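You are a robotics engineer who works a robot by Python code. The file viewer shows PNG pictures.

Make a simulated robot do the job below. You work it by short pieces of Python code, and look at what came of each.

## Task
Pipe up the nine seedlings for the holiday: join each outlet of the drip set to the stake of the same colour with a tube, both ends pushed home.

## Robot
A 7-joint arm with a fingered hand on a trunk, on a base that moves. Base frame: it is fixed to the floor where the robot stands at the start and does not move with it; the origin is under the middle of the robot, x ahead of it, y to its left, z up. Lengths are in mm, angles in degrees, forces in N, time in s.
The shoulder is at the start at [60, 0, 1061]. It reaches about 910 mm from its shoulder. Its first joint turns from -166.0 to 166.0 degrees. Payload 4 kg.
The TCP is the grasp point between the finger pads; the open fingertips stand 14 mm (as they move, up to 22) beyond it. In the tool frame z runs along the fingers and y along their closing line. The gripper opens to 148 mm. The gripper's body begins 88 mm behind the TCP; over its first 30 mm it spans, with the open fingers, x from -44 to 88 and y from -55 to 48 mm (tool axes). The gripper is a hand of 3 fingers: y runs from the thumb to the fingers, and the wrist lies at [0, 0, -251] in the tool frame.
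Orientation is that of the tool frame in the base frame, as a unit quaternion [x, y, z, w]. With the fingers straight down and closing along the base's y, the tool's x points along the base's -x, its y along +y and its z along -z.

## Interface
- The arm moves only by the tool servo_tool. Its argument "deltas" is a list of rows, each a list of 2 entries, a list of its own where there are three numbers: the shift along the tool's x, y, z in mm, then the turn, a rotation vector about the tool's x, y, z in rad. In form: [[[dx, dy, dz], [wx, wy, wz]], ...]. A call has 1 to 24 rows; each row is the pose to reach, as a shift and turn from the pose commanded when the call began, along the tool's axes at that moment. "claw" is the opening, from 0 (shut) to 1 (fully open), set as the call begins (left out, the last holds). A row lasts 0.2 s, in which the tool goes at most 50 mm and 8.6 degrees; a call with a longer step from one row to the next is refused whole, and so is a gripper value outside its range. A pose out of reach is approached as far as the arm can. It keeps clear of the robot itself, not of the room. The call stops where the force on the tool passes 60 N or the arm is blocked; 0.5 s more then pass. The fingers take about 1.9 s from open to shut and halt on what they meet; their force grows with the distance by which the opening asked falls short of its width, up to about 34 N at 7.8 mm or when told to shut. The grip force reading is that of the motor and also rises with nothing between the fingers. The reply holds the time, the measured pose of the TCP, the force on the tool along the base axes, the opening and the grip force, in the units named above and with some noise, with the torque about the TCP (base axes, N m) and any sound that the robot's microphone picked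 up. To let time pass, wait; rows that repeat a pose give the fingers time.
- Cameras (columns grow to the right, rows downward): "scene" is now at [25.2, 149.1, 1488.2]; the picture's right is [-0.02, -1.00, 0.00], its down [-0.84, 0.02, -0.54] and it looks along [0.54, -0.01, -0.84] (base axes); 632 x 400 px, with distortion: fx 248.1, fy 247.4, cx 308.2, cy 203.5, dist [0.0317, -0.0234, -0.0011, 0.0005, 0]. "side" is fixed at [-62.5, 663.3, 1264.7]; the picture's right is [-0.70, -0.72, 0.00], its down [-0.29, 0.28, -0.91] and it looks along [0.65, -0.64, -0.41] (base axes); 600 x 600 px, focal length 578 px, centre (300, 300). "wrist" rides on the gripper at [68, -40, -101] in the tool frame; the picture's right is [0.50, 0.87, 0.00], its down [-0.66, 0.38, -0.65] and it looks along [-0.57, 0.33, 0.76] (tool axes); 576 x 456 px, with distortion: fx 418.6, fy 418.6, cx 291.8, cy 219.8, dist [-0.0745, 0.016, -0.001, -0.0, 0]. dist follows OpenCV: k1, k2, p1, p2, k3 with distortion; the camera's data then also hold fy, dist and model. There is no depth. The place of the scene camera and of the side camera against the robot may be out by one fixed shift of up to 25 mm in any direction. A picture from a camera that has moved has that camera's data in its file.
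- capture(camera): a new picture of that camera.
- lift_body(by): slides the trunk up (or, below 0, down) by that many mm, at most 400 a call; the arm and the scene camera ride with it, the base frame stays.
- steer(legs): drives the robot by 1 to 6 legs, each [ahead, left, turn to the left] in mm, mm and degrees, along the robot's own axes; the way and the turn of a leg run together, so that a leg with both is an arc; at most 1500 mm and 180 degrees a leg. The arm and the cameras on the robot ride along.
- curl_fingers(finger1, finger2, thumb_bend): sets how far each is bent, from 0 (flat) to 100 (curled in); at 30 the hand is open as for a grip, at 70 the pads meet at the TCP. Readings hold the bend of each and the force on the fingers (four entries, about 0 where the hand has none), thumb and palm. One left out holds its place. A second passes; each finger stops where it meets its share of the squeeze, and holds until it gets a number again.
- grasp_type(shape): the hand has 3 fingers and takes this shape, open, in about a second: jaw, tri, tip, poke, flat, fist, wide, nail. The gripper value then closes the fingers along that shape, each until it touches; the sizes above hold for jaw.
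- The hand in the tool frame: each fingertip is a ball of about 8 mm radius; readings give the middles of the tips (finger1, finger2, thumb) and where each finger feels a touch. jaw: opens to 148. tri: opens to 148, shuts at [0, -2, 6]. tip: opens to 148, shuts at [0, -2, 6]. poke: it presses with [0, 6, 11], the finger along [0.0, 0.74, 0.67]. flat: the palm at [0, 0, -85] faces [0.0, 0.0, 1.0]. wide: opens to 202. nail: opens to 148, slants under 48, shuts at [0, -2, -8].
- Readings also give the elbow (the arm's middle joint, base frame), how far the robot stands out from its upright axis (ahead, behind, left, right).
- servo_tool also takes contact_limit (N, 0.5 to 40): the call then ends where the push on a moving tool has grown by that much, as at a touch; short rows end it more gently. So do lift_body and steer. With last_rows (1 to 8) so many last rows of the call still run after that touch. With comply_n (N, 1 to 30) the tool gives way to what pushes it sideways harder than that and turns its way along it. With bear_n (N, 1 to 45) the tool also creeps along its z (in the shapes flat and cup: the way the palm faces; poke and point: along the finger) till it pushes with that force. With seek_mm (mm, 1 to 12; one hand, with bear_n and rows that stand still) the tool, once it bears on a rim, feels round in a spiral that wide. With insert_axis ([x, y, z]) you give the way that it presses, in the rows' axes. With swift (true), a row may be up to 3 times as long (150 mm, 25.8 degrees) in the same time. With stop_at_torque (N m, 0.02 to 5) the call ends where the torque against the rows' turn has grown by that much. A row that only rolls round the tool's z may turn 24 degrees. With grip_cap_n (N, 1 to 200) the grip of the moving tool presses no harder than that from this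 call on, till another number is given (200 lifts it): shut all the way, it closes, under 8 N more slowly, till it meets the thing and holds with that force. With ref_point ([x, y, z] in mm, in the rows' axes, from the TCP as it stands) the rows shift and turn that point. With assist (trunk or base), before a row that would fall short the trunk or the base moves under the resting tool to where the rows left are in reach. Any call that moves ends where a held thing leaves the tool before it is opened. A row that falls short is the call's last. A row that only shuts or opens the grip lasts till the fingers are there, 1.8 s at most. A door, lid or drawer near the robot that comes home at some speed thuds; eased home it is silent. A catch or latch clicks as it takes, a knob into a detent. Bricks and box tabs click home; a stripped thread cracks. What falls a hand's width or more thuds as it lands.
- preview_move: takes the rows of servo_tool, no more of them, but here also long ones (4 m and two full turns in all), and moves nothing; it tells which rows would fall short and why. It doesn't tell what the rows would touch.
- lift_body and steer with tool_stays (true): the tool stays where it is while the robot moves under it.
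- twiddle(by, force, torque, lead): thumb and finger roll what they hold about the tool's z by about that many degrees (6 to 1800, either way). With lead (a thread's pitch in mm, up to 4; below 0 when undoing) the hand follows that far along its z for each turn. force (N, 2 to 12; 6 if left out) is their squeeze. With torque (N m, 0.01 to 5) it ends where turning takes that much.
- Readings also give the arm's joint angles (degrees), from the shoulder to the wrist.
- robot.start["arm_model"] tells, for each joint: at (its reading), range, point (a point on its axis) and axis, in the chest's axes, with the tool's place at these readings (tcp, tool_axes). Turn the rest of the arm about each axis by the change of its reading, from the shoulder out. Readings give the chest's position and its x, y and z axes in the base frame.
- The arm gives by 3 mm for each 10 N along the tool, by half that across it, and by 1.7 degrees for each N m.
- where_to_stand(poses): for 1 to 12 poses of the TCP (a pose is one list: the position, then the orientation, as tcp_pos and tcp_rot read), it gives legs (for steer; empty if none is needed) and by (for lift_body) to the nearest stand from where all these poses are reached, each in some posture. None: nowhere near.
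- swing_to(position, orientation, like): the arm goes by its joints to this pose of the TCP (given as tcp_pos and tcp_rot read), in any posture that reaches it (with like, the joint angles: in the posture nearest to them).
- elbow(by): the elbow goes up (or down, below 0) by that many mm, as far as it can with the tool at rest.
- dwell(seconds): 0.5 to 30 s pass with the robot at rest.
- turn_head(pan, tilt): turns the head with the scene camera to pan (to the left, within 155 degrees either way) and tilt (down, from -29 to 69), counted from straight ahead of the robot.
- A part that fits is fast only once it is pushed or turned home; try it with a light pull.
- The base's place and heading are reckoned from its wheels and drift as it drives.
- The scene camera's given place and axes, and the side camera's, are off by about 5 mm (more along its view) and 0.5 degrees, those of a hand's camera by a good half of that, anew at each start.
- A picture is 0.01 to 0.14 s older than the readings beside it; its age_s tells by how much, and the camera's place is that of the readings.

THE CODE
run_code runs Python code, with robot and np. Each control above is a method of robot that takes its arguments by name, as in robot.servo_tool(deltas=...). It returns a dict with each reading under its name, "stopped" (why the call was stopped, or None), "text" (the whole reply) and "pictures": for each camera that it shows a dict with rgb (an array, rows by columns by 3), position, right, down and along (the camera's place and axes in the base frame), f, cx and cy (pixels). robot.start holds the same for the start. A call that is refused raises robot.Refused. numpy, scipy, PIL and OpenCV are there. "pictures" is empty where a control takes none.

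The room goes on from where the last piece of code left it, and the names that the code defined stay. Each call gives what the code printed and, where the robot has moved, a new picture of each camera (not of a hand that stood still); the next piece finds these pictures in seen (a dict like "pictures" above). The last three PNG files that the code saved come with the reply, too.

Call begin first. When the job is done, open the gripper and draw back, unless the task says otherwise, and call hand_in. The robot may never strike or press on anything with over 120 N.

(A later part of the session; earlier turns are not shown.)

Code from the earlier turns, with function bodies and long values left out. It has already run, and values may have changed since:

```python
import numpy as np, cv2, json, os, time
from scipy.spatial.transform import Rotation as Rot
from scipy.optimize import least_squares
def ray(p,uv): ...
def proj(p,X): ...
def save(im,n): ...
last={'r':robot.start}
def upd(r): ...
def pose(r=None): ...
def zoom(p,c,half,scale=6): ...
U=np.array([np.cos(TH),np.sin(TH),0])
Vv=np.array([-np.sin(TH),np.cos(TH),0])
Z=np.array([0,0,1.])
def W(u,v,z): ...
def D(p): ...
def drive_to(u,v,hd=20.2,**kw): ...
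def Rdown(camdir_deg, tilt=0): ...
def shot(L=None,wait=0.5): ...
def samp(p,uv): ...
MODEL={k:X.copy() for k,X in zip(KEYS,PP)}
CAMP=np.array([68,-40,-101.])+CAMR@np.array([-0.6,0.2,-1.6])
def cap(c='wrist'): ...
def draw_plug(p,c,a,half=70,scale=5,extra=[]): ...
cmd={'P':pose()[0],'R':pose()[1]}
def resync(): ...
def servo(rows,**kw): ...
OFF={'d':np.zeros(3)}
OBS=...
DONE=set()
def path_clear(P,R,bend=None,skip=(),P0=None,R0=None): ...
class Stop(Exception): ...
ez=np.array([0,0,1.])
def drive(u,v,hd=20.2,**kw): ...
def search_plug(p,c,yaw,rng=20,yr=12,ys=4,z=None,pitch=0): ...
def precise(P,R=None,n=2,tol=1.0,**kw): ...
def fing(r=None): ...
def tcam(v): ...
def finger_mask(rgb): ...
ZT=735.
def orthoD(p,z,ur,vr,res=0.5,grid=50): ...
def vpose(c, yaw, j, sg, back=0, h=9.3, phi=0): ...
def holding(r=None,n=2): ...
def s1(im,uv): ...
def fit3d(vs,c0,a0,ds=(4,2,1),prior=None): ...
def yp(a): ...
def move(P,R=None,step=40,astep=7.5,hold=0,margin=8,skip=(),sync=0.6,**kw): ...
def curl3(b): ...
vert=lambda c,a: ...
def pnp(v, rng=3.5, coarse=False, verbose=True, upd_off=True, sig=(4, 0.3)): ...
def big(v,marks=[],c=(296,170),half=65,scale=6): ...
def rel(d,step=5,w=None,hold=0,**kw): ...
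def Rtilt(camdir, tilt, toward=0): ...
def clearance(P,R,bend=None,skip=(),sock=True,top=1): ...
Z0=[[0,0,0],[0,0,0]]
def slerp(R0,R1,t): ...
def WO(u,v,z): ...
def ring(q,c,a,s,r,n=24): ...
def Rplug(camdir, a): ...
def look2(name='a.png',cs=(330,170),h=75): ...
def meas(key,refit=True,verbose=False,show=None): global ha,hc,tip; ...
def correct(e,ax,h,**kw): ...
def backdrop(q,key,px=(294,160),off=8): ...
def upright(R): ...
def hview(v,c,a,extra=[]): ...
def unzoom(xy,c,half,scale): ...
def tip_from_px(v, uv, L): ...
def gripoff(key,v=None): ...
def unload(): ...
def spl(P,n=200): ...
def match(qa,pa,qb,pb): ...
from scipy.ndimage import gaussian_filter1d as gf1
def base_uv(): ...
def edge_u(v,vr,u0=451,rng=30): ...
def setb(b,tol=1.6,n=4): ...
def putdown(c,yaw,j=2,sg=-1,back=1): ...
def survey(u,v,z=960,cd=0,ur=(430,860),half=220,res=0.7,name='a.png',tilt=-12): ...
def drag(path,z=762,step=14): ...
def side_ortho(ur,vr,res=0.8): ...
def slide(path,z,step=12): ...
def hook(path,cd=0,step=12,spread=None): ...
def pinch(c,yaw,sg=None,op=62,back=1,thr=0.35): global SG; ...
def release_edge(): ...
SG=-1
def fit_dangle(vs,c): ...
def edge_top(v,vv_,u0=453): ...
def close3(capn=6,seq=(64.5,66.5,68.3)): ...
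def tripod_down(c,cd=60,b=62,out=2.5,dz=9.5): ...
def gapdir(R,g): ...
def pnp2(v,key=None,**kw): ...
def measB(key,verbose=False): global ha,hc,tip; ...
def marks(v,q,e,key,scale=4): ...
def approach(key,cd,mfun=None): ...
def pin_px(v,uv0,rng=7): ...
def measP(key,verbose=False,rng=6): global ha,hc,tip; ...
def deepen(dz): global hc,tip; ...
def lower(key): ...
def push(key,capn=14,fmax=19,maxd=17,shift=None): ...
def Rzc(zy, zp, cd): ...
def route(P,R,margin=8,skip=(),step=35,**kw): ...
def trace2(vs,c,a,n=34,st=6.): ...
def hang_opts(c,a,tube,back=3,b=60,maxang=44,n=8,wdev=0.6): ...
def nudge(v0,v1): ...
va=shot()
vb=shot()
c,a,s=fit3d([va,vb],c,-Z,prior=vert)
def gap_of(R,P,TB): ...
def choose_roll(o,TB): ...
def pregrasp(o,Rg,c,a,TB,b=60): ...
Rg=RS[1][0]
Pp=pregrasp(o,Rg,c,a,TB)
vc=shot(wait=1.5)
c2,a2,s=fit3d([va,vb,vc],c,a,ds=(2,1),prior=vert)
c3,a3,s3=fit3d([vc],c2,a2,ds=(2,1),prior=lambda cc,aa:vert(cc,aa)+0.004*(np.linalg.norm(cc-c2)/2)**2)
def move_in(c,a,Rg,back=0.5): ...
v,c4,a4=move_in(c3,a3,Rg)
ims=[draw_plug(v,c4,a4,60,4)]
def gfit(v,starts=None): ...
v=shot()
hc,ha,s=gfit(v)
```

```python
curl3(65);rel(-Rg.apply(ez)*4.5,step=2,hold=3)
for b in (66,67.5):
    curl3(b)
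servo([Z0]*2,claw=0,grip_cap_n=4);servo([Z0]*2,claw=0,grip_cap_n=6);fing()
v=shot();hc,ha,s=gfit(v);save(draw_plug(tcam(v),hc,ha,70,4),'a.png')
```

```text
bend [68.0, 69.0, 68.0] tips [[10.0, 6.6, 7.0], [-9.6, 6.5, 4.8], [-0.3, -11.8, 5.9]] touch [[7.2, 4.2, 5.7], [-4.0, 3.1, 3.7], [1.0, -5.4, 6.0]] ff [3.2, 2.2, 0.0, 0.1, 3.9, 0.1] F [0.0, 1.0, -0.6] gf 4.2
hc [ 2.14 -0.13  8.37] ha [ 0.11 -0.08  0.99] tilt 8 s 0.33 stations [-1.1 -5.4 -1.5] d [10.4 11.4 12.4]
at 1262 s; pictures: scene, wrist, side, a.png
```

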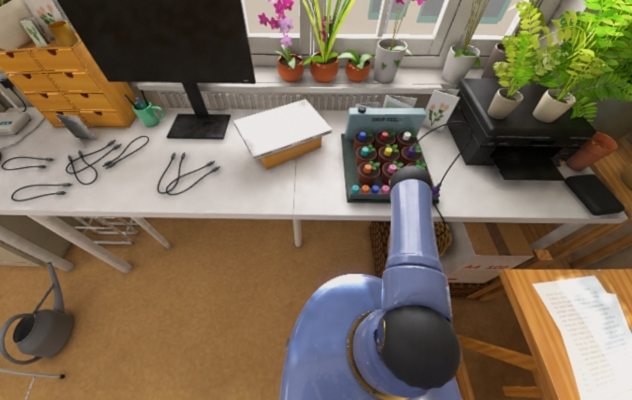

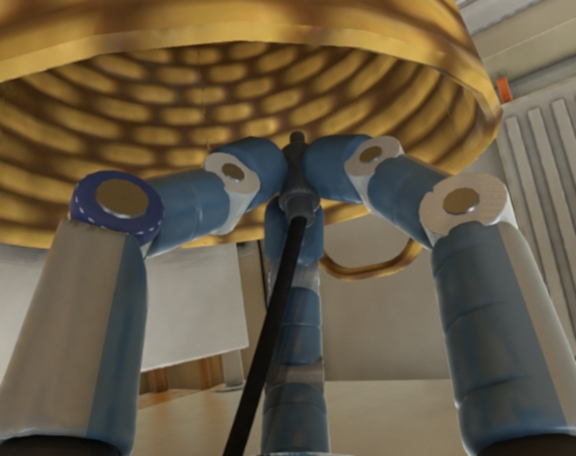

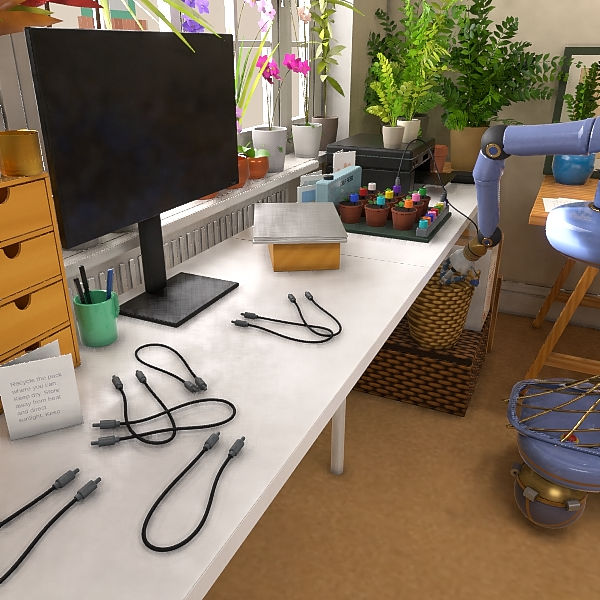

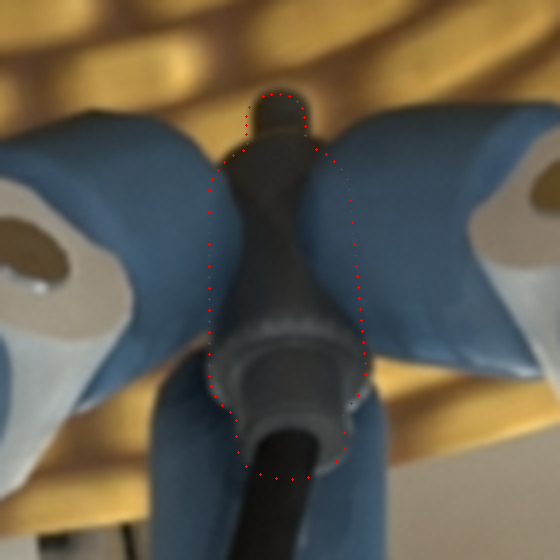

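```python
tip=hc+21.5*ha;key='s_white'
Ra=cmd['R'];Ru=Rdown(-40)
route(cmd['P']-Ra.apply(ez)*35-U*8,Ra,step=15,margin=6)
route(WO(425,-1170,600),Ra,step=20);route(WO(380,-1150,700),slerp(Ra,Ru,0.6),step=25);route(WO(390,-1150,880),Ru,step=30);fing()
route(WO(500,-1150,1020),Ru,step=30);ims=[cap('scene')]
drive(135,-890,tool_stays=True);fing()
route(WO(660,-1160,1020),Rdown(-30),step=25);look2('b.png')
Rr=Rplug(-30,ha);route(MODEL[key]+OFF['d']+Z*50-Rr.apply(tip),Rr,step=20);fing()
v=shot();q,n=pnp(v,coarse=True);hc,ha,s=gfit(v,[(hc,ha)]);tip=hc+21.5*ha;save(draw_plug(tcam(v),hc,ha,70,4),'a.png')
```

```text
bend [68.0, 70.0, 67.0] tips [[10.0, 6.4, 4.3], [-9.1, 3.6, 4.8], [-0.1, -10.8, 4.4]] touch [[7.8, 5.3, 5.5], [-3.1, 3.2, 3.7], [1.4, -5.1, 4.3]] ff [5.3, 4.3, 0.1, 0.1, 4.2, 0.0] F [0.9, 0.4, -0.2] gf 4.1
base [ 137.9  -895.71] 19.7 None
  bend [68.0, 69.0, 68.0] tips [[10.5, 6.1, 6.4], [-8.6, 4.8, 5.1], [-0.1, -11.2, 5.2]] touch [[8.1, 4.5, 5.8], [-3.7, 3.6, 4.7], [1.0, -4.4, 6.4]] ff [4.3, 2.9, 0.1, 0.0, 3.5, 0.1] F [-0.2, 0.0, 0.1] gf 4.0
  bend [68.0, 69.0, 68.0] tips [[10.5, 6.1, 6.4], [-8.6, 4.8, 5.1], [0.5, -10.3, 4.5]] touch [[7.8, 5.0, 6.5], [-4.2, 3.6, 5.2], [0.7, -5.9, 6.8]] ff [4.2, 2.9, 0.1, 0.0, 3.4, 0.0] F [0.0, -0.2, 0.4] gf 4.4
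coarse [ -9.07 -14.96   0.  ] 0.5
pnp n 1 inl 1 med 0.01 dx [ 3.43 -1.8   0.2 ] [-0.01 -0.08  0.02]
hc [ 1.74 -0.19  9.98] ha [0.07 0.01 1.  ] tilt 4 s 0.32 stations [-2.9 -5.5 -5.6] d [11.  11.2 10.1]
at 1280 s; pictures: scene, wrist, side, b.png, a.png
```

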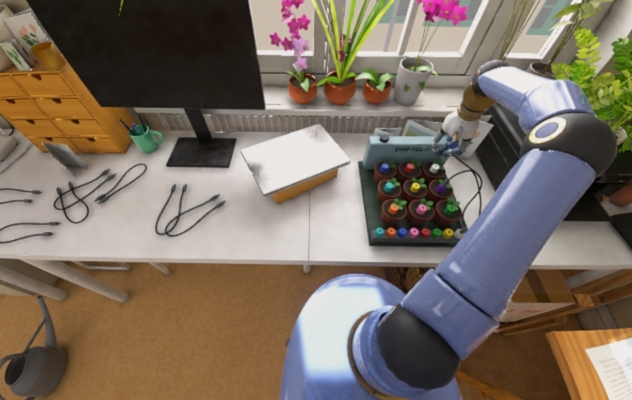

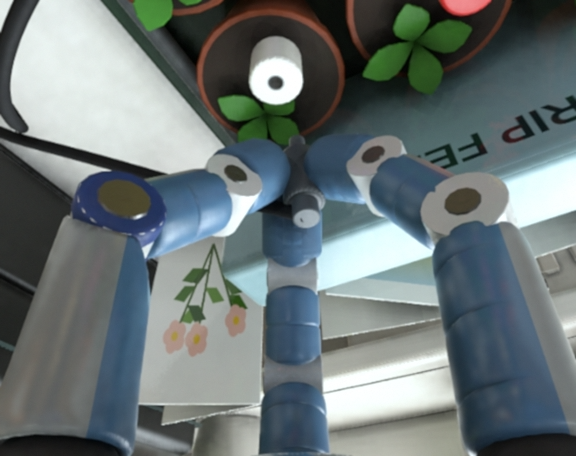

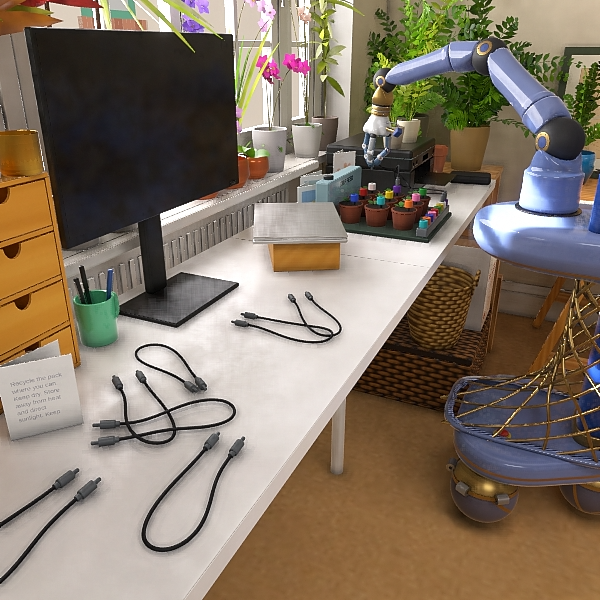

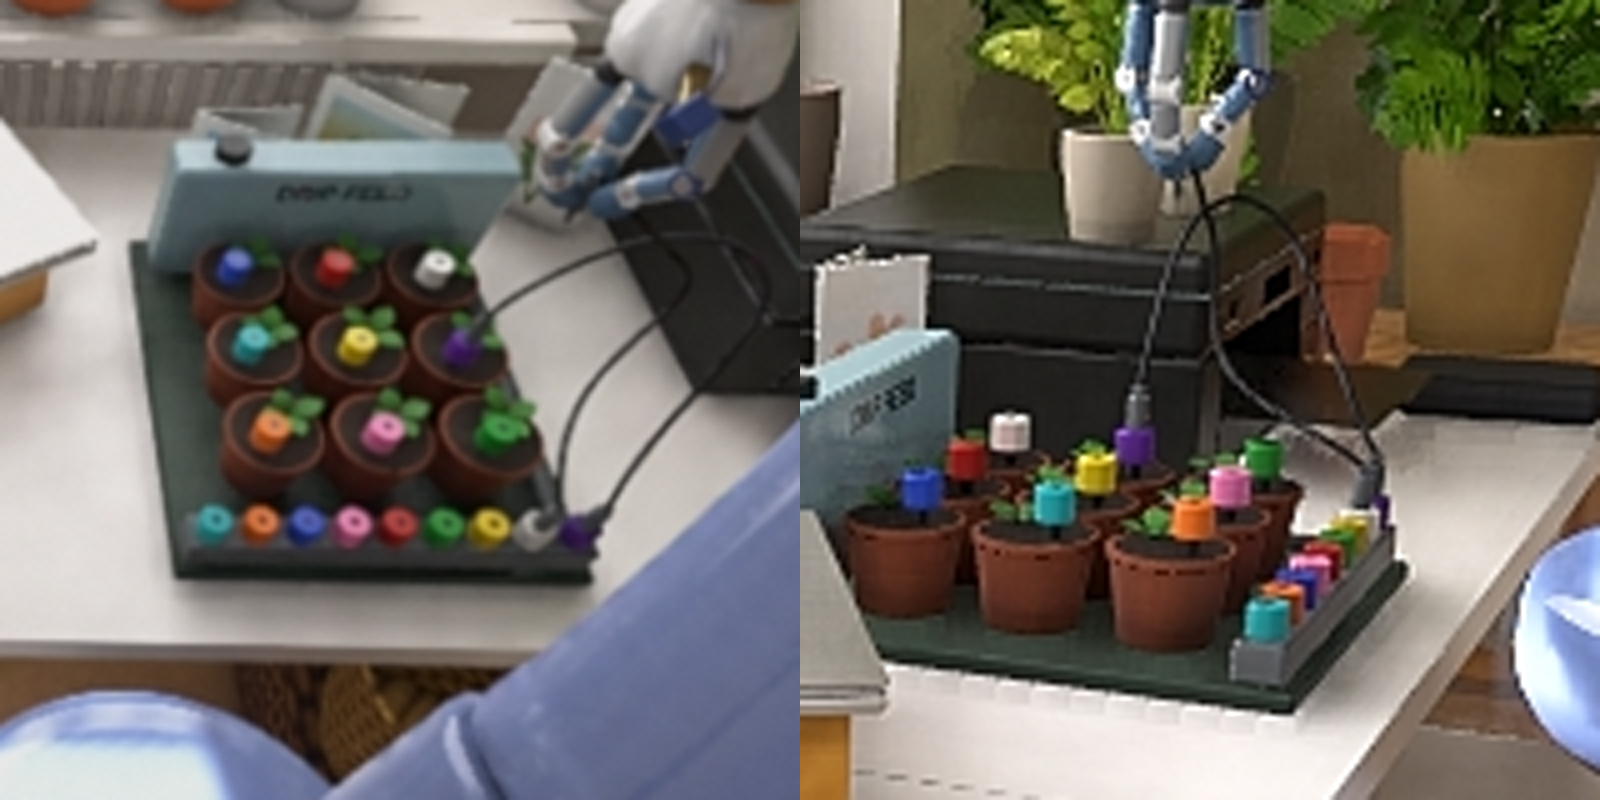

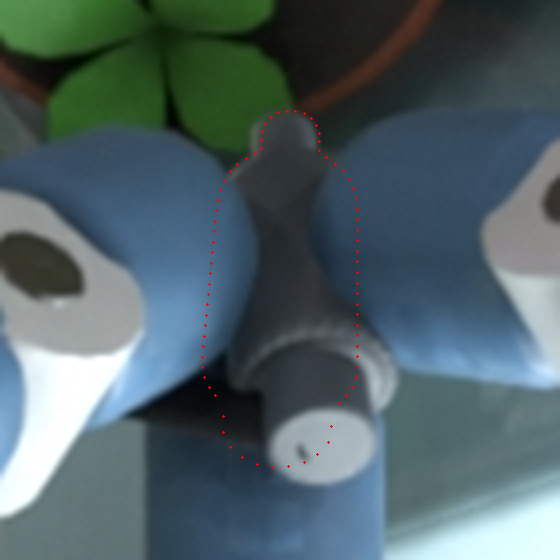

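```python
def tail_px(v,uv0,rng=14):
    t=dict(tcam(v));t['f32']=cv2.GaussianBlur(v['rgb'].astype('f4'),(0,0),0.5)
    c0=proj(t,hc-17.5*ha);x,nr=ring(t,hc,ha,-17.5,3.9,32);x=x-c0
    x2,n2=ring(t,hc,ha,-10.5,5.9,32);x2=x2-c0;up=proj(t,hc)-c0;up/=np.linalg.norm(up);k=np.abs(n2@up)<0.6;x2=x2[k];n2=n2[k]
    best=(-9,None)
    for st,rg in((1,rng),(0.25,1)):
        cen=np.array(uv0,float) if best[1] is None else best[1];g=np.arange(-rg,rg+0.01,st);Pp=cen+np.array(np.meshgrid(g,g)).reshape(2,-1).T
        X=Pp[:,None]+x[None];ci=samp(t,X-nr*1.5).reshape(len(Pp),-1,3);co=samp(t,X+nr*1.5).reshape(len(Pp),-1,3);ci2=samp(t,X-nr*3.5).reshape(len(Pp),-1,3)
        ed=np.tanh(np.linalg.norm(co-ci,axis=2)/1.7/(6+0.08*ci.mean(2)))-0.5*np.tanh(np.linalg.norm(ci2-ci,axis=2)/1.7/(10+0.1*ci.mean(2)))
        bl=np.clip(((ci[...,2]-ci[...,0])/(ci[...,2]+6)-0.28)/0.1,0,1)
        sc=(ed-bl).mean(1)-0.0003*((Pp-uv0)**2).sum(1);j=sc.argmax();best=(sc[j],Pp[j])
    return best[1],best[0]
def pose2(v,up,ut):
    t=tcam(v);o=t['position'];d1=ray(t,up);d1/=np.linalg.norm(d1);d2=ray(t,ut);d2/=np.linalg.norm(d2);T=np.array(v['state']['fingertips']);best=None
    for s2 in np.arange(105,140,0.2):
        P2=o+s2*d2;b=(o-P2)@d1;disc=b*b-((o-P2)@(o-P2)-39**2)
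        if disc<0: continue
        P1=o+(-b+np.sqrt(disc))*d1;a=(P1-P2)/39;c=P2+17.5*a;d=np.linalg.norm(np.cross(T-c,a),axis=1);cost=((d-d.mean())**2).sum()
        if best is None or cost<best[0]: best=(cost,c,a,d)
    return best
def track(v,show=None,rp=6,rt=14):
    global hc,ha,tip
    t=tcam(v);up,sp=pin_px(v,proj(t,hc+21.5*ha),rp);ut,st=tail_px(v,proj(t,hc-17.5*ha),rt)
    cost,c,a,d=pose2(v,up,ut);T=np.array(v['state']['fingertips'])
    print('track',round(sp,2),round(st,2),'hc',c,'ha',a,'d',d.round(1),'st',((T-c)@a).round(1))
    if sp>0.25 and st>0.15: hc,ha=c,a;tip=hc+21.5*ha
    if show: save(hview(v,c,a),show)
track(v);track(v,show='a.png')
```

```text
track 0.68 0.73 hc [2.29 1.66 9.52] ha [ 0.07 -0.09  0.99] d [ 9.4 10.9 12.4] st [-2.9 -5.5 -4.1]
track 0.67 0.88 hc [2.4  1.68 9.25] ha [ 0.07 -0.1   0.99] d [ 9.3 11.  12.5] st [-2.7 -5.2 -3.7]
at 1280 s; pictures: a.png
```

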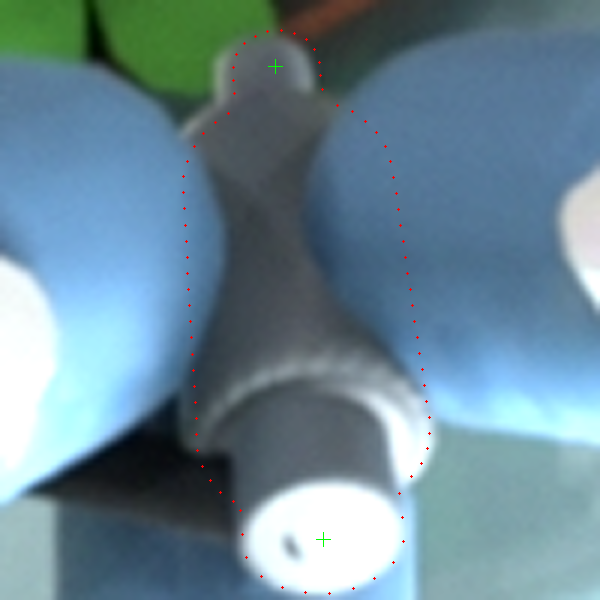

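```python
BIAS=1.8
def measT(key,verbose=False):
    global tip
    v=shot();q,n=pnp(v,verbose=verbose);track(v,rp=4,rt=6)
    t0_=hc+21.5*ha;d=t0_-CAMP;tip=t0_+d/d[2]*BIAS
    Pt,Rt=q['tool'] if n>=1 else (pose()[0]-OFF['d'],pose()[1])
    e=Pt+Rt.apply(tip)-MODEL[key];ax=Rt.apply(ha);q['tool']=(Pt,Rt)
    print('  pin-hole',D(e),'tilt',np.degrees(D(ax)[:2]).round(1),'n',n,key in q.get('det',{}),'F',last['r'].get('mean force'))
    return v,q,e,ax
def approach(key,hs=(20,9)):
    v,q,e,ax=measT(key);ims=[]
    for h in hs:
        if h==hs[0]:
            Pn=cmd['P']-e+Z*(-11);print('clear at home',clearance(Pn,cmd['R'],skip=[key]))
        correct(e,ax if h>8 else -Z,h);v,q,e,ax=measT(key);ims.append(marks(v,q,e,key))
    if np.linalg.norm(e[:2])>1.2: correct(e,-Z,8);v,q,e,ax=measT(key);ims.append(marks(v,q,e,key))
    z0=e[2];p0=pose()[0][2]
    rel(-np.array([e[0],e[1],0])-Z*(e[2]-3),step=2)
    r=rel(-Z*6.5,step=1,contact_limit=2.5);v=shot();d=z0-(p0-pose()[0][2]);print('depth',round(d,1),r['stopped'],last['r'].get('mean force'))
    ims.append(big(v,c=(292,160),half=55,scale=4));save(np.hstack(ims),'a.png');fing();return d
d=approach(key)
```

```text
track 0.65 0.89 hc [2.4  1.68 9.25] ha [ 0.07 -0.1   0.99] d [ 9.3 11.  12.5] st [-2.7 -5.2 -3.7]
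  pin-hole [ 1.84  9.19 45.04] tilt [ 0.4 -2.3] n 1 True F [-0.32, -0.33, -0.17]
clear at home (32.8, 'pots', 'f2_2')
track 0.59 0.88 hc [2.28 1.33 9.08] ha [ 0.06 -0.12  0.99] d [ 9.5 11.  12.2] st [-2.7 -5.  -3.3]
  pin-hole [-0.91 -2.01 22.78] tilt [-0.3 -1.5] n 1 True F [-0.09, 0.25, 0.07]
track 0.76 0.8 hc [2.25 1.43 8.77] ha [ 0.05 -0.12  0.99] d [ 9.4 11.  12.3] st [-2.5 -4.6 -2.9]
  pin-hole [ 0.74 -1.06  9.08] tilt [-0.5 -0.7] n 2 True F [0.1, -0.06, -0.18]
track 0.62 0.79 hc [2.52 1.37 8.56] ha [ 0.07 -0.14  0.99] d [10.  11.2 12.3] st [-2.7 -4.6 -2.5]
  pin-hole [-0.29 -0.14  7.97] tilt [-2.  -0.1] n 1 True F [-0.43, -0.21, -0.47]
depth -2.1 stopped in row 7: the force on the tool changed by as much as was asked; the commanded pose now lies on the row's line, as far along as the tool got [-0.34, -0.11, 0.65]
  bend [68.0, 69.0, 68.0] tips [[9.6, 7.6, 5.3], [-9.1, 4.3, 5.4], [0.5, -10.3, 4.5]] touch [[9.2, 5.0, 5.7], [-3.9, 3.2, 5.7], [1.0, -3.9, 5.7]] ff [4.1, 2.9, 0.1, 0.1, 3.4, 0.1] F [0.0, -0.6, 1.0] gf 4.1
at 1292 s; pictures: scene, wrist, side, a.png
```

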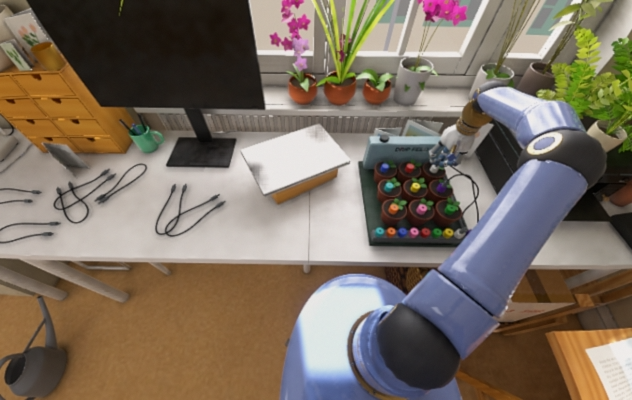

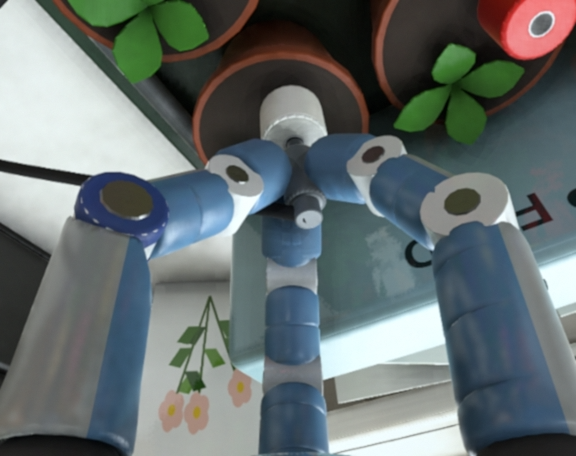

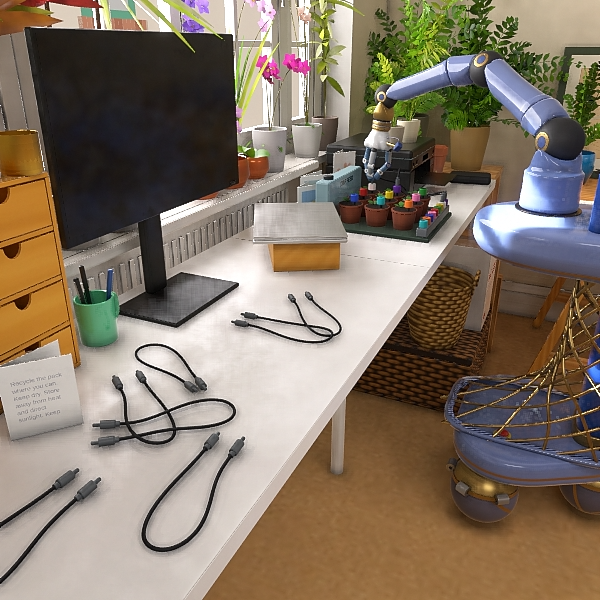

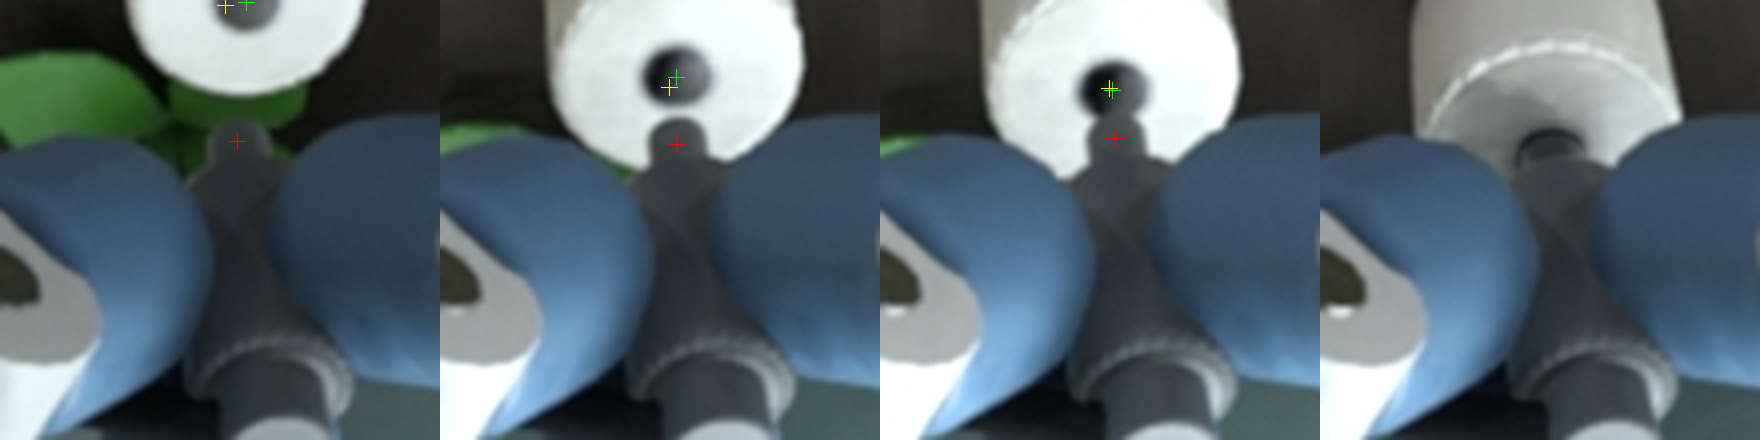

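```python
def finish(key,op=63,capn=13,rise=50):
    snap=push(key,capn=capn,maxd=20);im=big(cap(),c=(292,160),half=55,scale=4)
    if snap:
        unload();curl3(65.5);curl3(op);DONE.add(key)
        r=rel(Z*rise,step=6,contact_limit=3);print('rise',r['stopped'])
        save(np.hstack([im,zoom(shot(),(292,110),55,4)]),'a.png')
    else: save(im,'a.png')
    return snap
if finish(key,op=60):
    rel(Z*70,step=15,contact_limit=3);look2('b.png')
```

```text
2.0 dz 0.5 F [-0.2 -0.4  2.3] [12.2, 10.0] 11.3 [68.0, 70.0, 68.0]  
3.5 dz 2.8 F [-0.1 -0.2  4.6] [13.1, 11.0] 12.2 [68.0, 70.0, 68.0]  
5.0 dz 3.9 F [ 0.1 -0.2  3.3] [13.0, 11.1] 12.0 [68.0, 70.0, 68.0]  
6.5 dz 3.9 F [-0.6 -0.4  5. ] [13.4, 11.1] 12.6 [68.0, 70.0, 68.0]  
8.0 dz 5.3 F [ 0.7 -0.2  6.6] [13.8, 11.9] 12.3 [68.0, 70.0, 68.0]  
9.5 dz 5.2 F [-0.3 -0.4  8.5] [14.1, 11.8] 13.2 [68.0, 70.0, 68.0]  
11.0 dz 7.3 F [-0.2 -0.8 10.5] [14.3, 12.5] 13.5 [68.0, 70.0, 68.0]  
  >> ['heard: snap']
12.5 dz 10.4 F [-1.  -0.7  7.9] [13.8, 11.9] 12.9 [68.0, 70.0, 68.0] SNAP 
14.0 dz 10.6 F [-0.5 -1.3  9.3] [13.9, 12.2] 13.5 [68.0, 70.0, 68.0] SNAP 
15.5 dz 11.0 F [-1.  -0.  12.9] [14.9, 12.7] 13.8 [68.0, 70.0, 68.0] SNAP 
17.0 dz 11.2 F [-2.1 -0.4 15.3] [15.2, 13.0] 15.1 [68.0, 70.0, 68.0] SNAP 
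F [-0.09, 0.47, 1.72]
rise None
at 1312 s; pictures: scene, wrist, side, a.png, b.png
```

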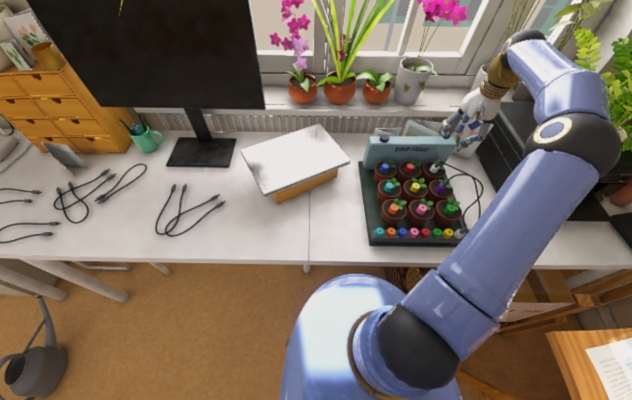

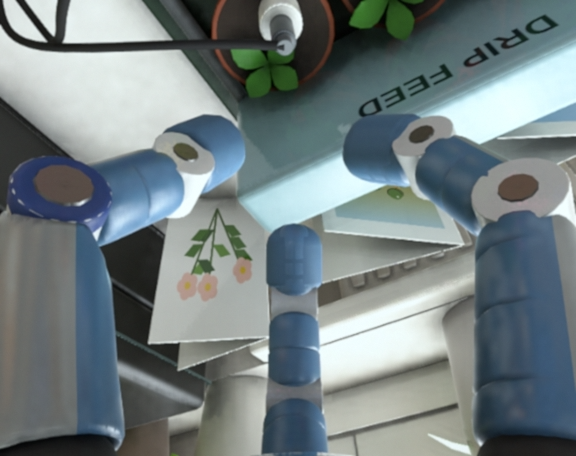

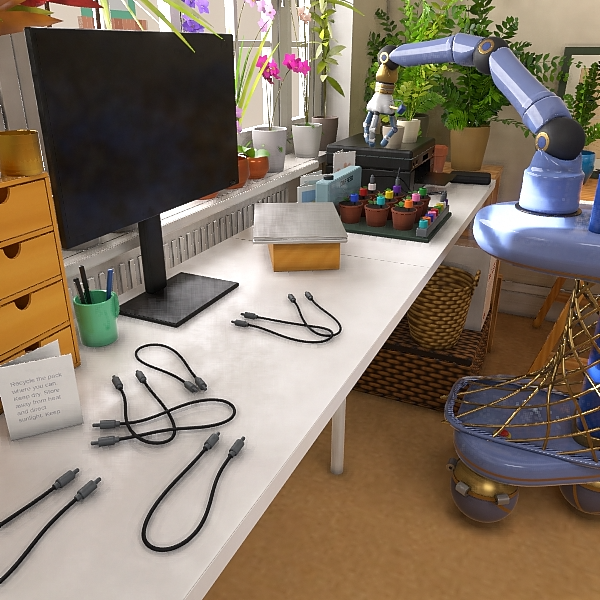

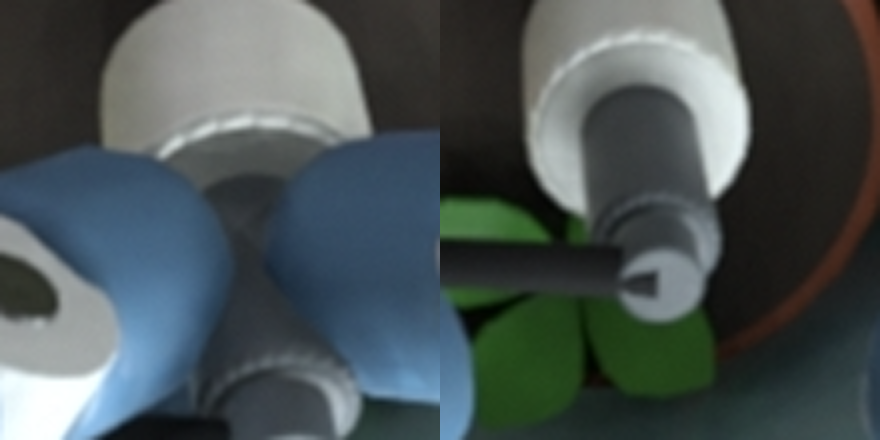

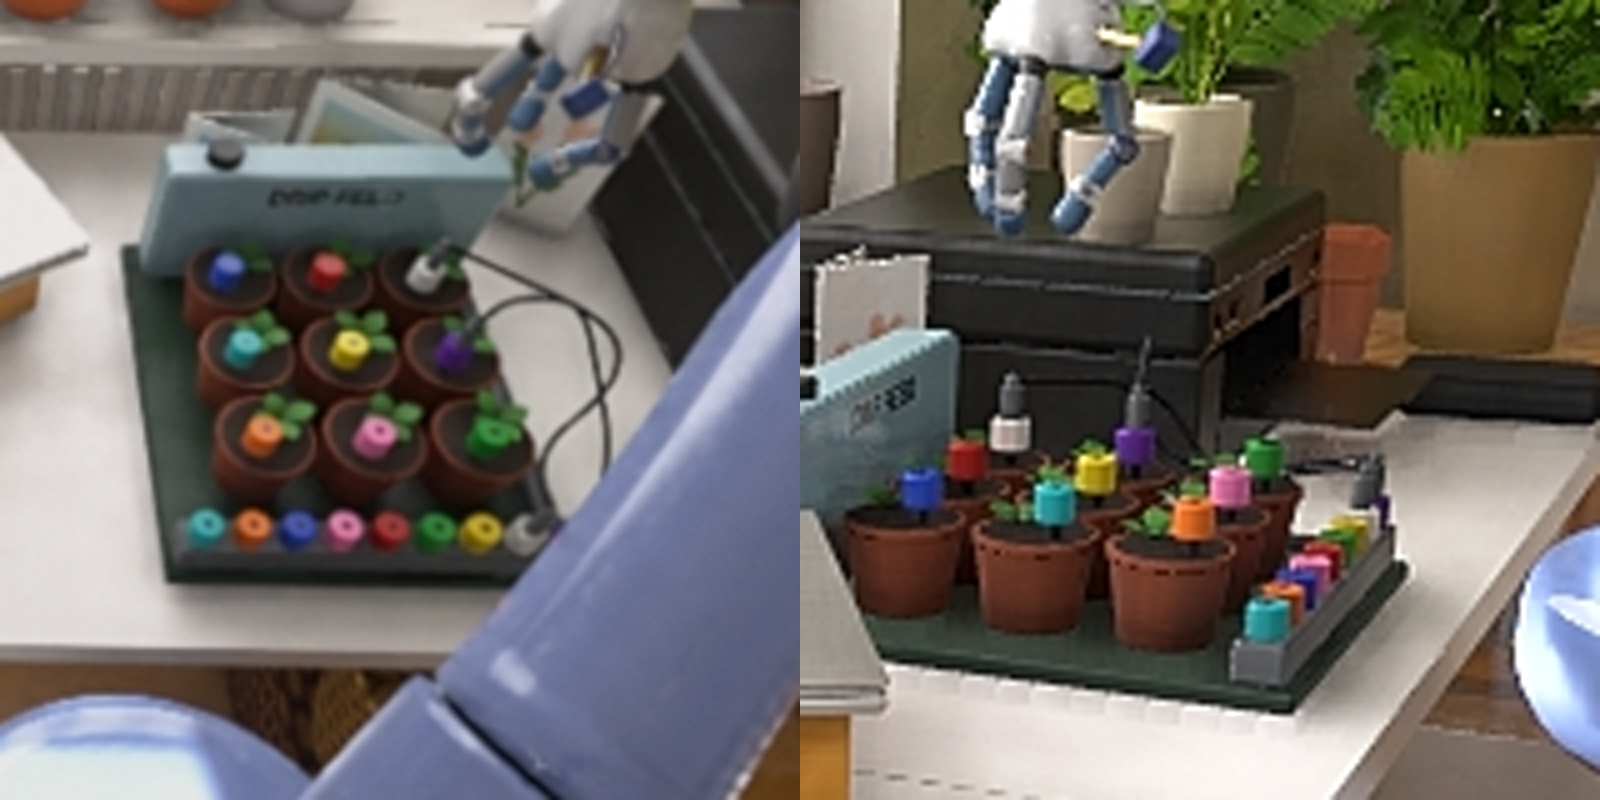

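```python
def leave(vb=-250,ub=70):
    move(np.r_[cmd['P'][:2],max(cmd['P'][2],1040)]);move(WO(600,-930,1060),Rdown(0))
    drive(50,base_uv()[1]);drive(ub,vb);OFF['d']=np.zeros(3);setb([35,35,35])
def calib_edge(v,vs):
    E=edge_top(v,vs);u=float(np.median(E));print('edge',E.round(1));return u
leave(-250,90)
v=survey(500,-230,z=1000,ur=(430,860),half=270,res=0.75)
```

```text
base [  53.64 -899.98] 19.7 None
base [ 101.81 -272.09] 18.0 None
at 1324 s; pictures: scene, wrist, side, a.png
```

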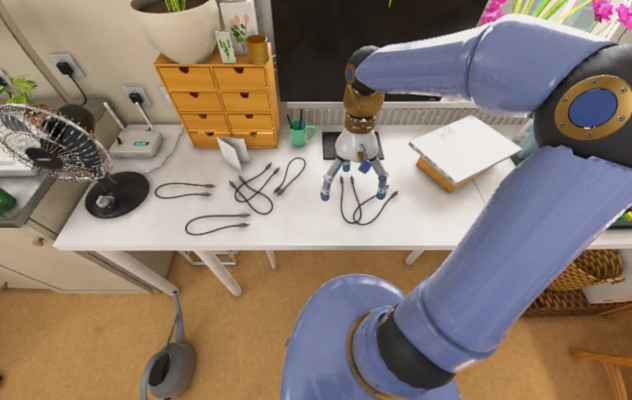

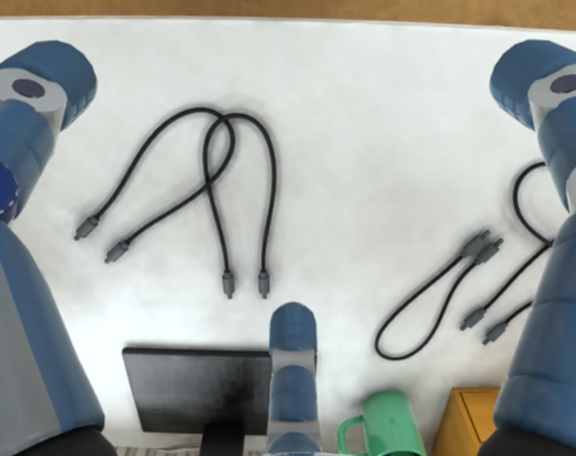

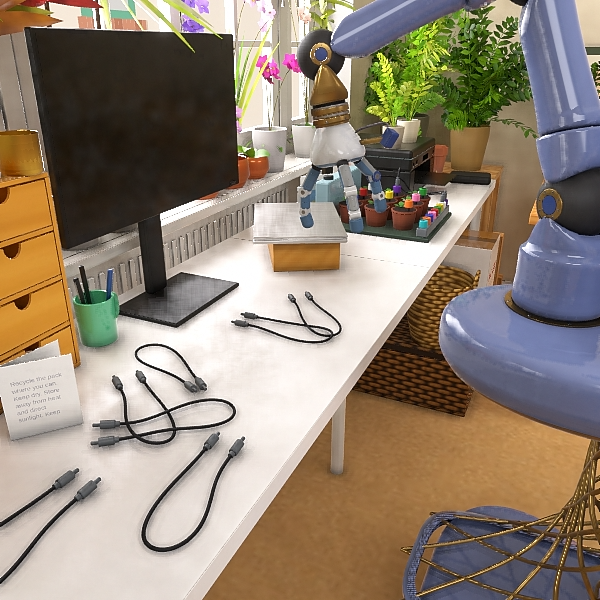

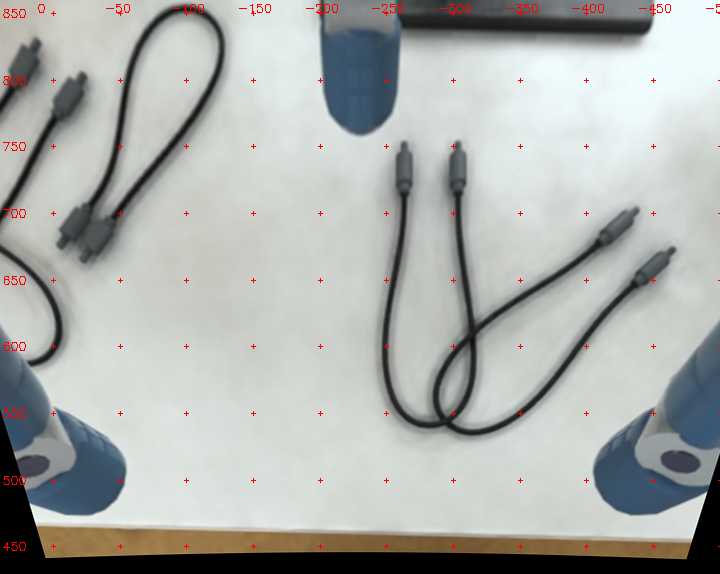

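```python
MD={k:D(MODEL[k]).copy() for k in MODEL}
def deskhd(): return float(np.degrees(np.arctan2(U[1],U[0])))
def reframe(dth,pivot):
    # turn the desk frame by dth (deg) keeping the world point 'pivot' at the same map coordinates
    m=D(pivot-OFF['d']);Rz_=Rot.from_euler('z',dth,degrees=True);U[:]=Rz_.apply(U);Vv[:]=Rz_.apply(Vv)
    for k in MODEL: MODEL[k]=W(*MD[k])
    d=pivot-W(*m);OFF['d']=np.array([d[0],d[1],0])
def DO(p): return D(p-OFF['d'])
def edge_pts(v,vr,n=25,rng=26):
    us=np.arange(451-rng,451+rng,0.2);out=[];fm=cv2.dilate(finger_mask(v['rgb']),np.ones((9,9),'u1')).astype('f4')
    for w in np.linspace(vr[0],vr[1],n):
        uv=proj(v,us[:,None]*U+w*Vv+ZT*Z+OFF['d']);ok=(uv>2).all(1)&(uv[:,0]<573)&(uv[:,1]<453)
        if ok.mean()<0.6 or s1(fm,uv[ok]).max()>0: continue
        b=samp(v,uv[ok]).mean(1);g=gf1(b,4,order=1);g[:6]=0;g[-6:]=0;k=np.where((g[1:-1]>g[:-2])&(g[1:-1]>=g[2:])&(g[1:-1]>0.25*g.max()))[0]+1
        if len(k): out.append((w,us[ok][k[-1]]))
    return np.array(out)
def anchor(v,vr,turn=True):
    E=edge_pts(v,vr)
    if len(E)<5: print('no edge');return
    vm=E[:,0].mean();f=least_squares(lambda x:x[0]+x[1]*(E[:,0]-vm)-E[:,1],[np.median(E[:,1]),0],loss='cauchy',f_scale=0.7).x
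    res=np.abs(f[0]+f[1]*(E[:,0]-vm)-E[:,1]);print('edge du',round(f[0]-451,1),'dth',round(-np.degrees(f[1]),2),'inl',(res<1).sum(),len(E))
    if (res<1).mean()<0.6: return
    OFF['d']=OFF['d']+U*(f[0]-451)
    if turn and np.ptp(E[:,0])>200: reframe(-np.degrees(np.arctan(f[1])),W(451,vm,0)+OFF['d'])
def drive(u,v,**kw):
    t=D(W(u,v,0)+OFF['d']);r=drive_to(t[0],t[1],deskhd(),**kw)
    if abs(r['robot x, y, heading'][2]-deskhd())>1.0 and not kw: x,y,h=r['robot x, y, heading'];r=upd(robot.steer(legs=[[0,0,float(deskhd()-h)]]))
    resync();return r
def base_uv():
    x,y,h=last['r']['robot x, y, heading'];return DO(np.array([x,y,0]))[:2]
def orthoM(p,z,ur,vr,res=0.7):
    q=dict(p);q['position']=p['position']-OFF['d'];return orthoD(q,z,ur,vr,res=res)
def survey(u,v,z=1000,cd=0,ur=(430,860),half=270,res=0.75,name='a.png',tilt=-12,anch=True):
    move(WO(u,v,z),Rtilt(cd,tilt));p=shot()
    if anch: anchor(p,(v-230,v+230))
    if name: save(orthoM(p,ZT+3,ur,(v-half,v+half),res=res),name)
    return p
anchor(v,(-460,0));anchor(v,(-460,0));print(D(OFF['d']),deskhd(),base_uv())
save(orthoM(v,ZT+3,(430,880),(-500,40),res=0.75),'a.png');print(OBS['monbase'],OBS['mug'])
```

```text
no edge
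no edge
[0. 0. 0.] 20.2 [ 101.8  -272.41]
{'c': array([ 942.5, -330. ,  742.5]), 'h': array([107.5, 130. ,  12.5]), 'yaw': np.float64(0.0)} {'c': array([ 947.5, -112.5,  812.5]), 'h': array([52.5, 62.5, 82.5]), 'yaw': np.float64(0.0)}
at 1324 s; pictures: a.png
```

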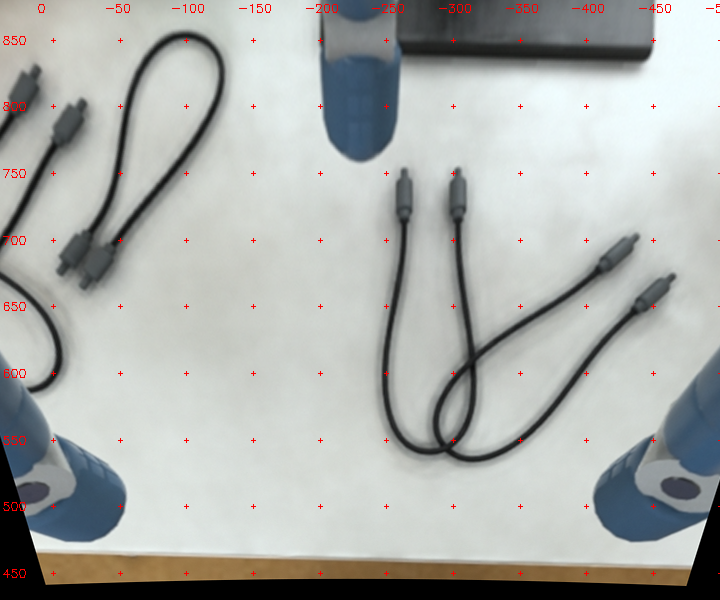

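```python
def drag(path,z=762,step=14):
    for p in path:
        c=WO(p[0],p[1],741);P,R=vpose(c,p[2],2,SG,1);P[2]=z;move(P,R,step=step,skip=['desk'])
        if not holding(): raise Stop('lost')
def slide(path,z,step=12):
    for p in path:
        Pn=WO(p[0],p[1],z);c=path_clear(Pn,cmd['R'],skip=['desk'])
        if c[0]<8: raise Stop('clear %s'%(c,))
        for k in range(8):
            r=rel(Pn-cmd['P'],step=step)
            if not r['stopped']: break
            if 'left the tool' not in r['stopped']: raise Stop(r['stopped'])
def hook(path,cd=0,step=12,b=68):
    setb([b]*3);R=Rdown(cd);p0=path[0]
    if np.linalg.norm((cmd['P']-WO(p0[0],p0[1],0))[:2])>10 and cmd['P'][2]<795: move(cmd['P']+Z*(800-cmd['P'][2]),skip=['desk'])
    move(WO(p0[0],p0[1],800),R);precise(WO(p0[0],p0[1],762),R,skip=['desk'])
    move(WO(p0[0],p0[1],744),R,step=1.5,contact_limit=2,skip=['desk']);z=pose()[0][2];print('touch z',z)
    if z>753: move(cmd['P']+Z*40,skip=['desk'],margin=None);raise Stop('early touch')
    slide(path[1:],cmd['P'][2]+0.4,step);rel(Z*60,step=15)
def side_ortho(ur,vr,res=0.8):
    s=dict(cap('side'));s['position']=s['position']+W(-10,13,0);return orthoS(s,ur,vr,res)
def orthoS(s,ur,vr,res):
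    u0,v0=U.copy(),Vv.copy();a=np.radians(20.2);U[:]=[np.cos(a),np.sin(a),0];Vv[:]=[-np.sin(a),np.cos(a),0]
    try: return orthoD(s,ZT+4,ur,vr,res=res)
    finally: U[:]=u0;Vv[:]=v0
v=survey(475,-230,ur=(430,880));anchor(v,(-460,0));print(D(OFF['d']),deskhd(),base_uv())
```

```text
edge du 11.9 dth -1.47 inl 19 19
edge du 0.0 dth -0.0 inl 18 18
[17.73 11.97  0.  ] 18.727769767240222 [  91.04 -281.67]
at 1325 s; pictures: scene, wrist, side, a.png
```

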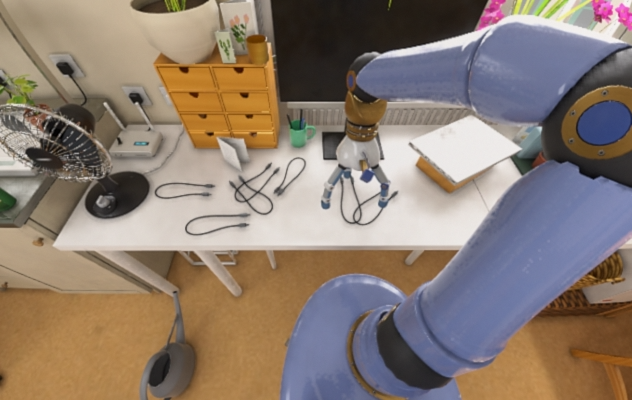

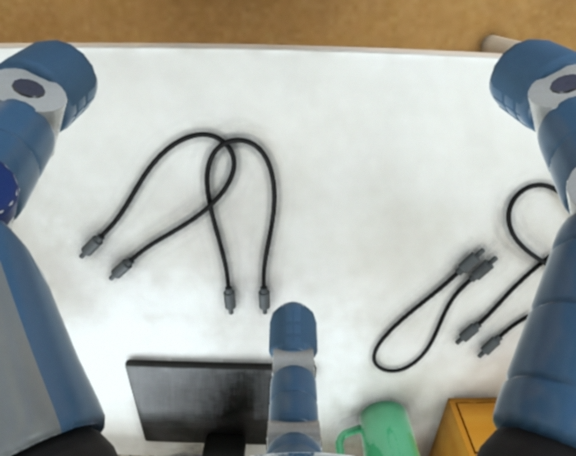

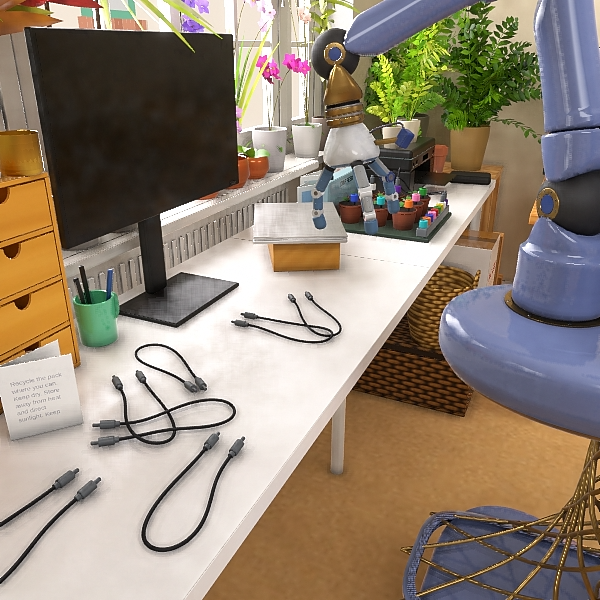

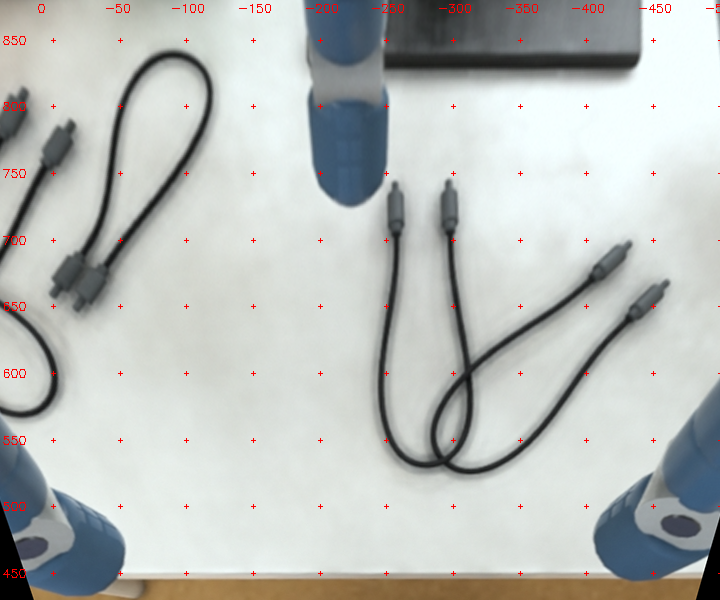

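```python
f=search_plug(v,WO(722,-257,741),2,rng=10);print(DO(f[0]),f[1:])
drive(45,-330)
cB,yB,Rp=pinch(f[0],f[1],sg=-1,op=62)
drag([(715,-215,15),(680,-140,45),(620,-90,75)],z=758,step=20);im1=side_ortho((400,780),(-460,0))
drag([(545,-70,105),(485,-95,130)],z=758,step=20);fing();print(last['r']['joint angles'])
save(np.hstack([im1,side_ortho((400,780),(-460,0))]),'b.png')
```

```text
[ 719.24 -256.24  741.  ] (np.float64(1.0479850029187876), np.float64(0.0), np.float64(0.9077299237251282))
base [  62.58 -315.92] 18.4 None
plug [ 739.07 -243.83  741.  ] [1.57 0.   0.51] shift [2.1  0.44 0.  ]
touch dz 0.9
  bend [70.0, 65.0, 100.0] tips [[9.6, 3.0, 4.7], [-14.9, 6.4, 6.5], [0.1, 27.1, -42.6]] touch [[3.6, 3.9, 7.0], [-8.9, 4.4, 7.2], None] ff [3.3, 3.4, 0.0, 0.0, 0.0, 0.1] F [0.0, -0.5, 0.4] gf 2.9
  bend [70.0, 65.0, 100.0] tips [[8.3, 4.1, 5.3], [-14.9, 6.4, 6.5], [0.1, 27.1, -42.6]] touch [[3.0, 4.4, 6.8], [-9.0, 5.0, 8.7], None] ff [3.1, 3.2, 0.0, 0.0, 0.0, 0.0] F [0.7, 0.0, -0.5] gf 3.2
[6.3, 55.8, 48.7, 107.2, -58.2, 46.4, -55.7]
at 1353 s; pictures: scene, wrist, side, a.png, b.png
```

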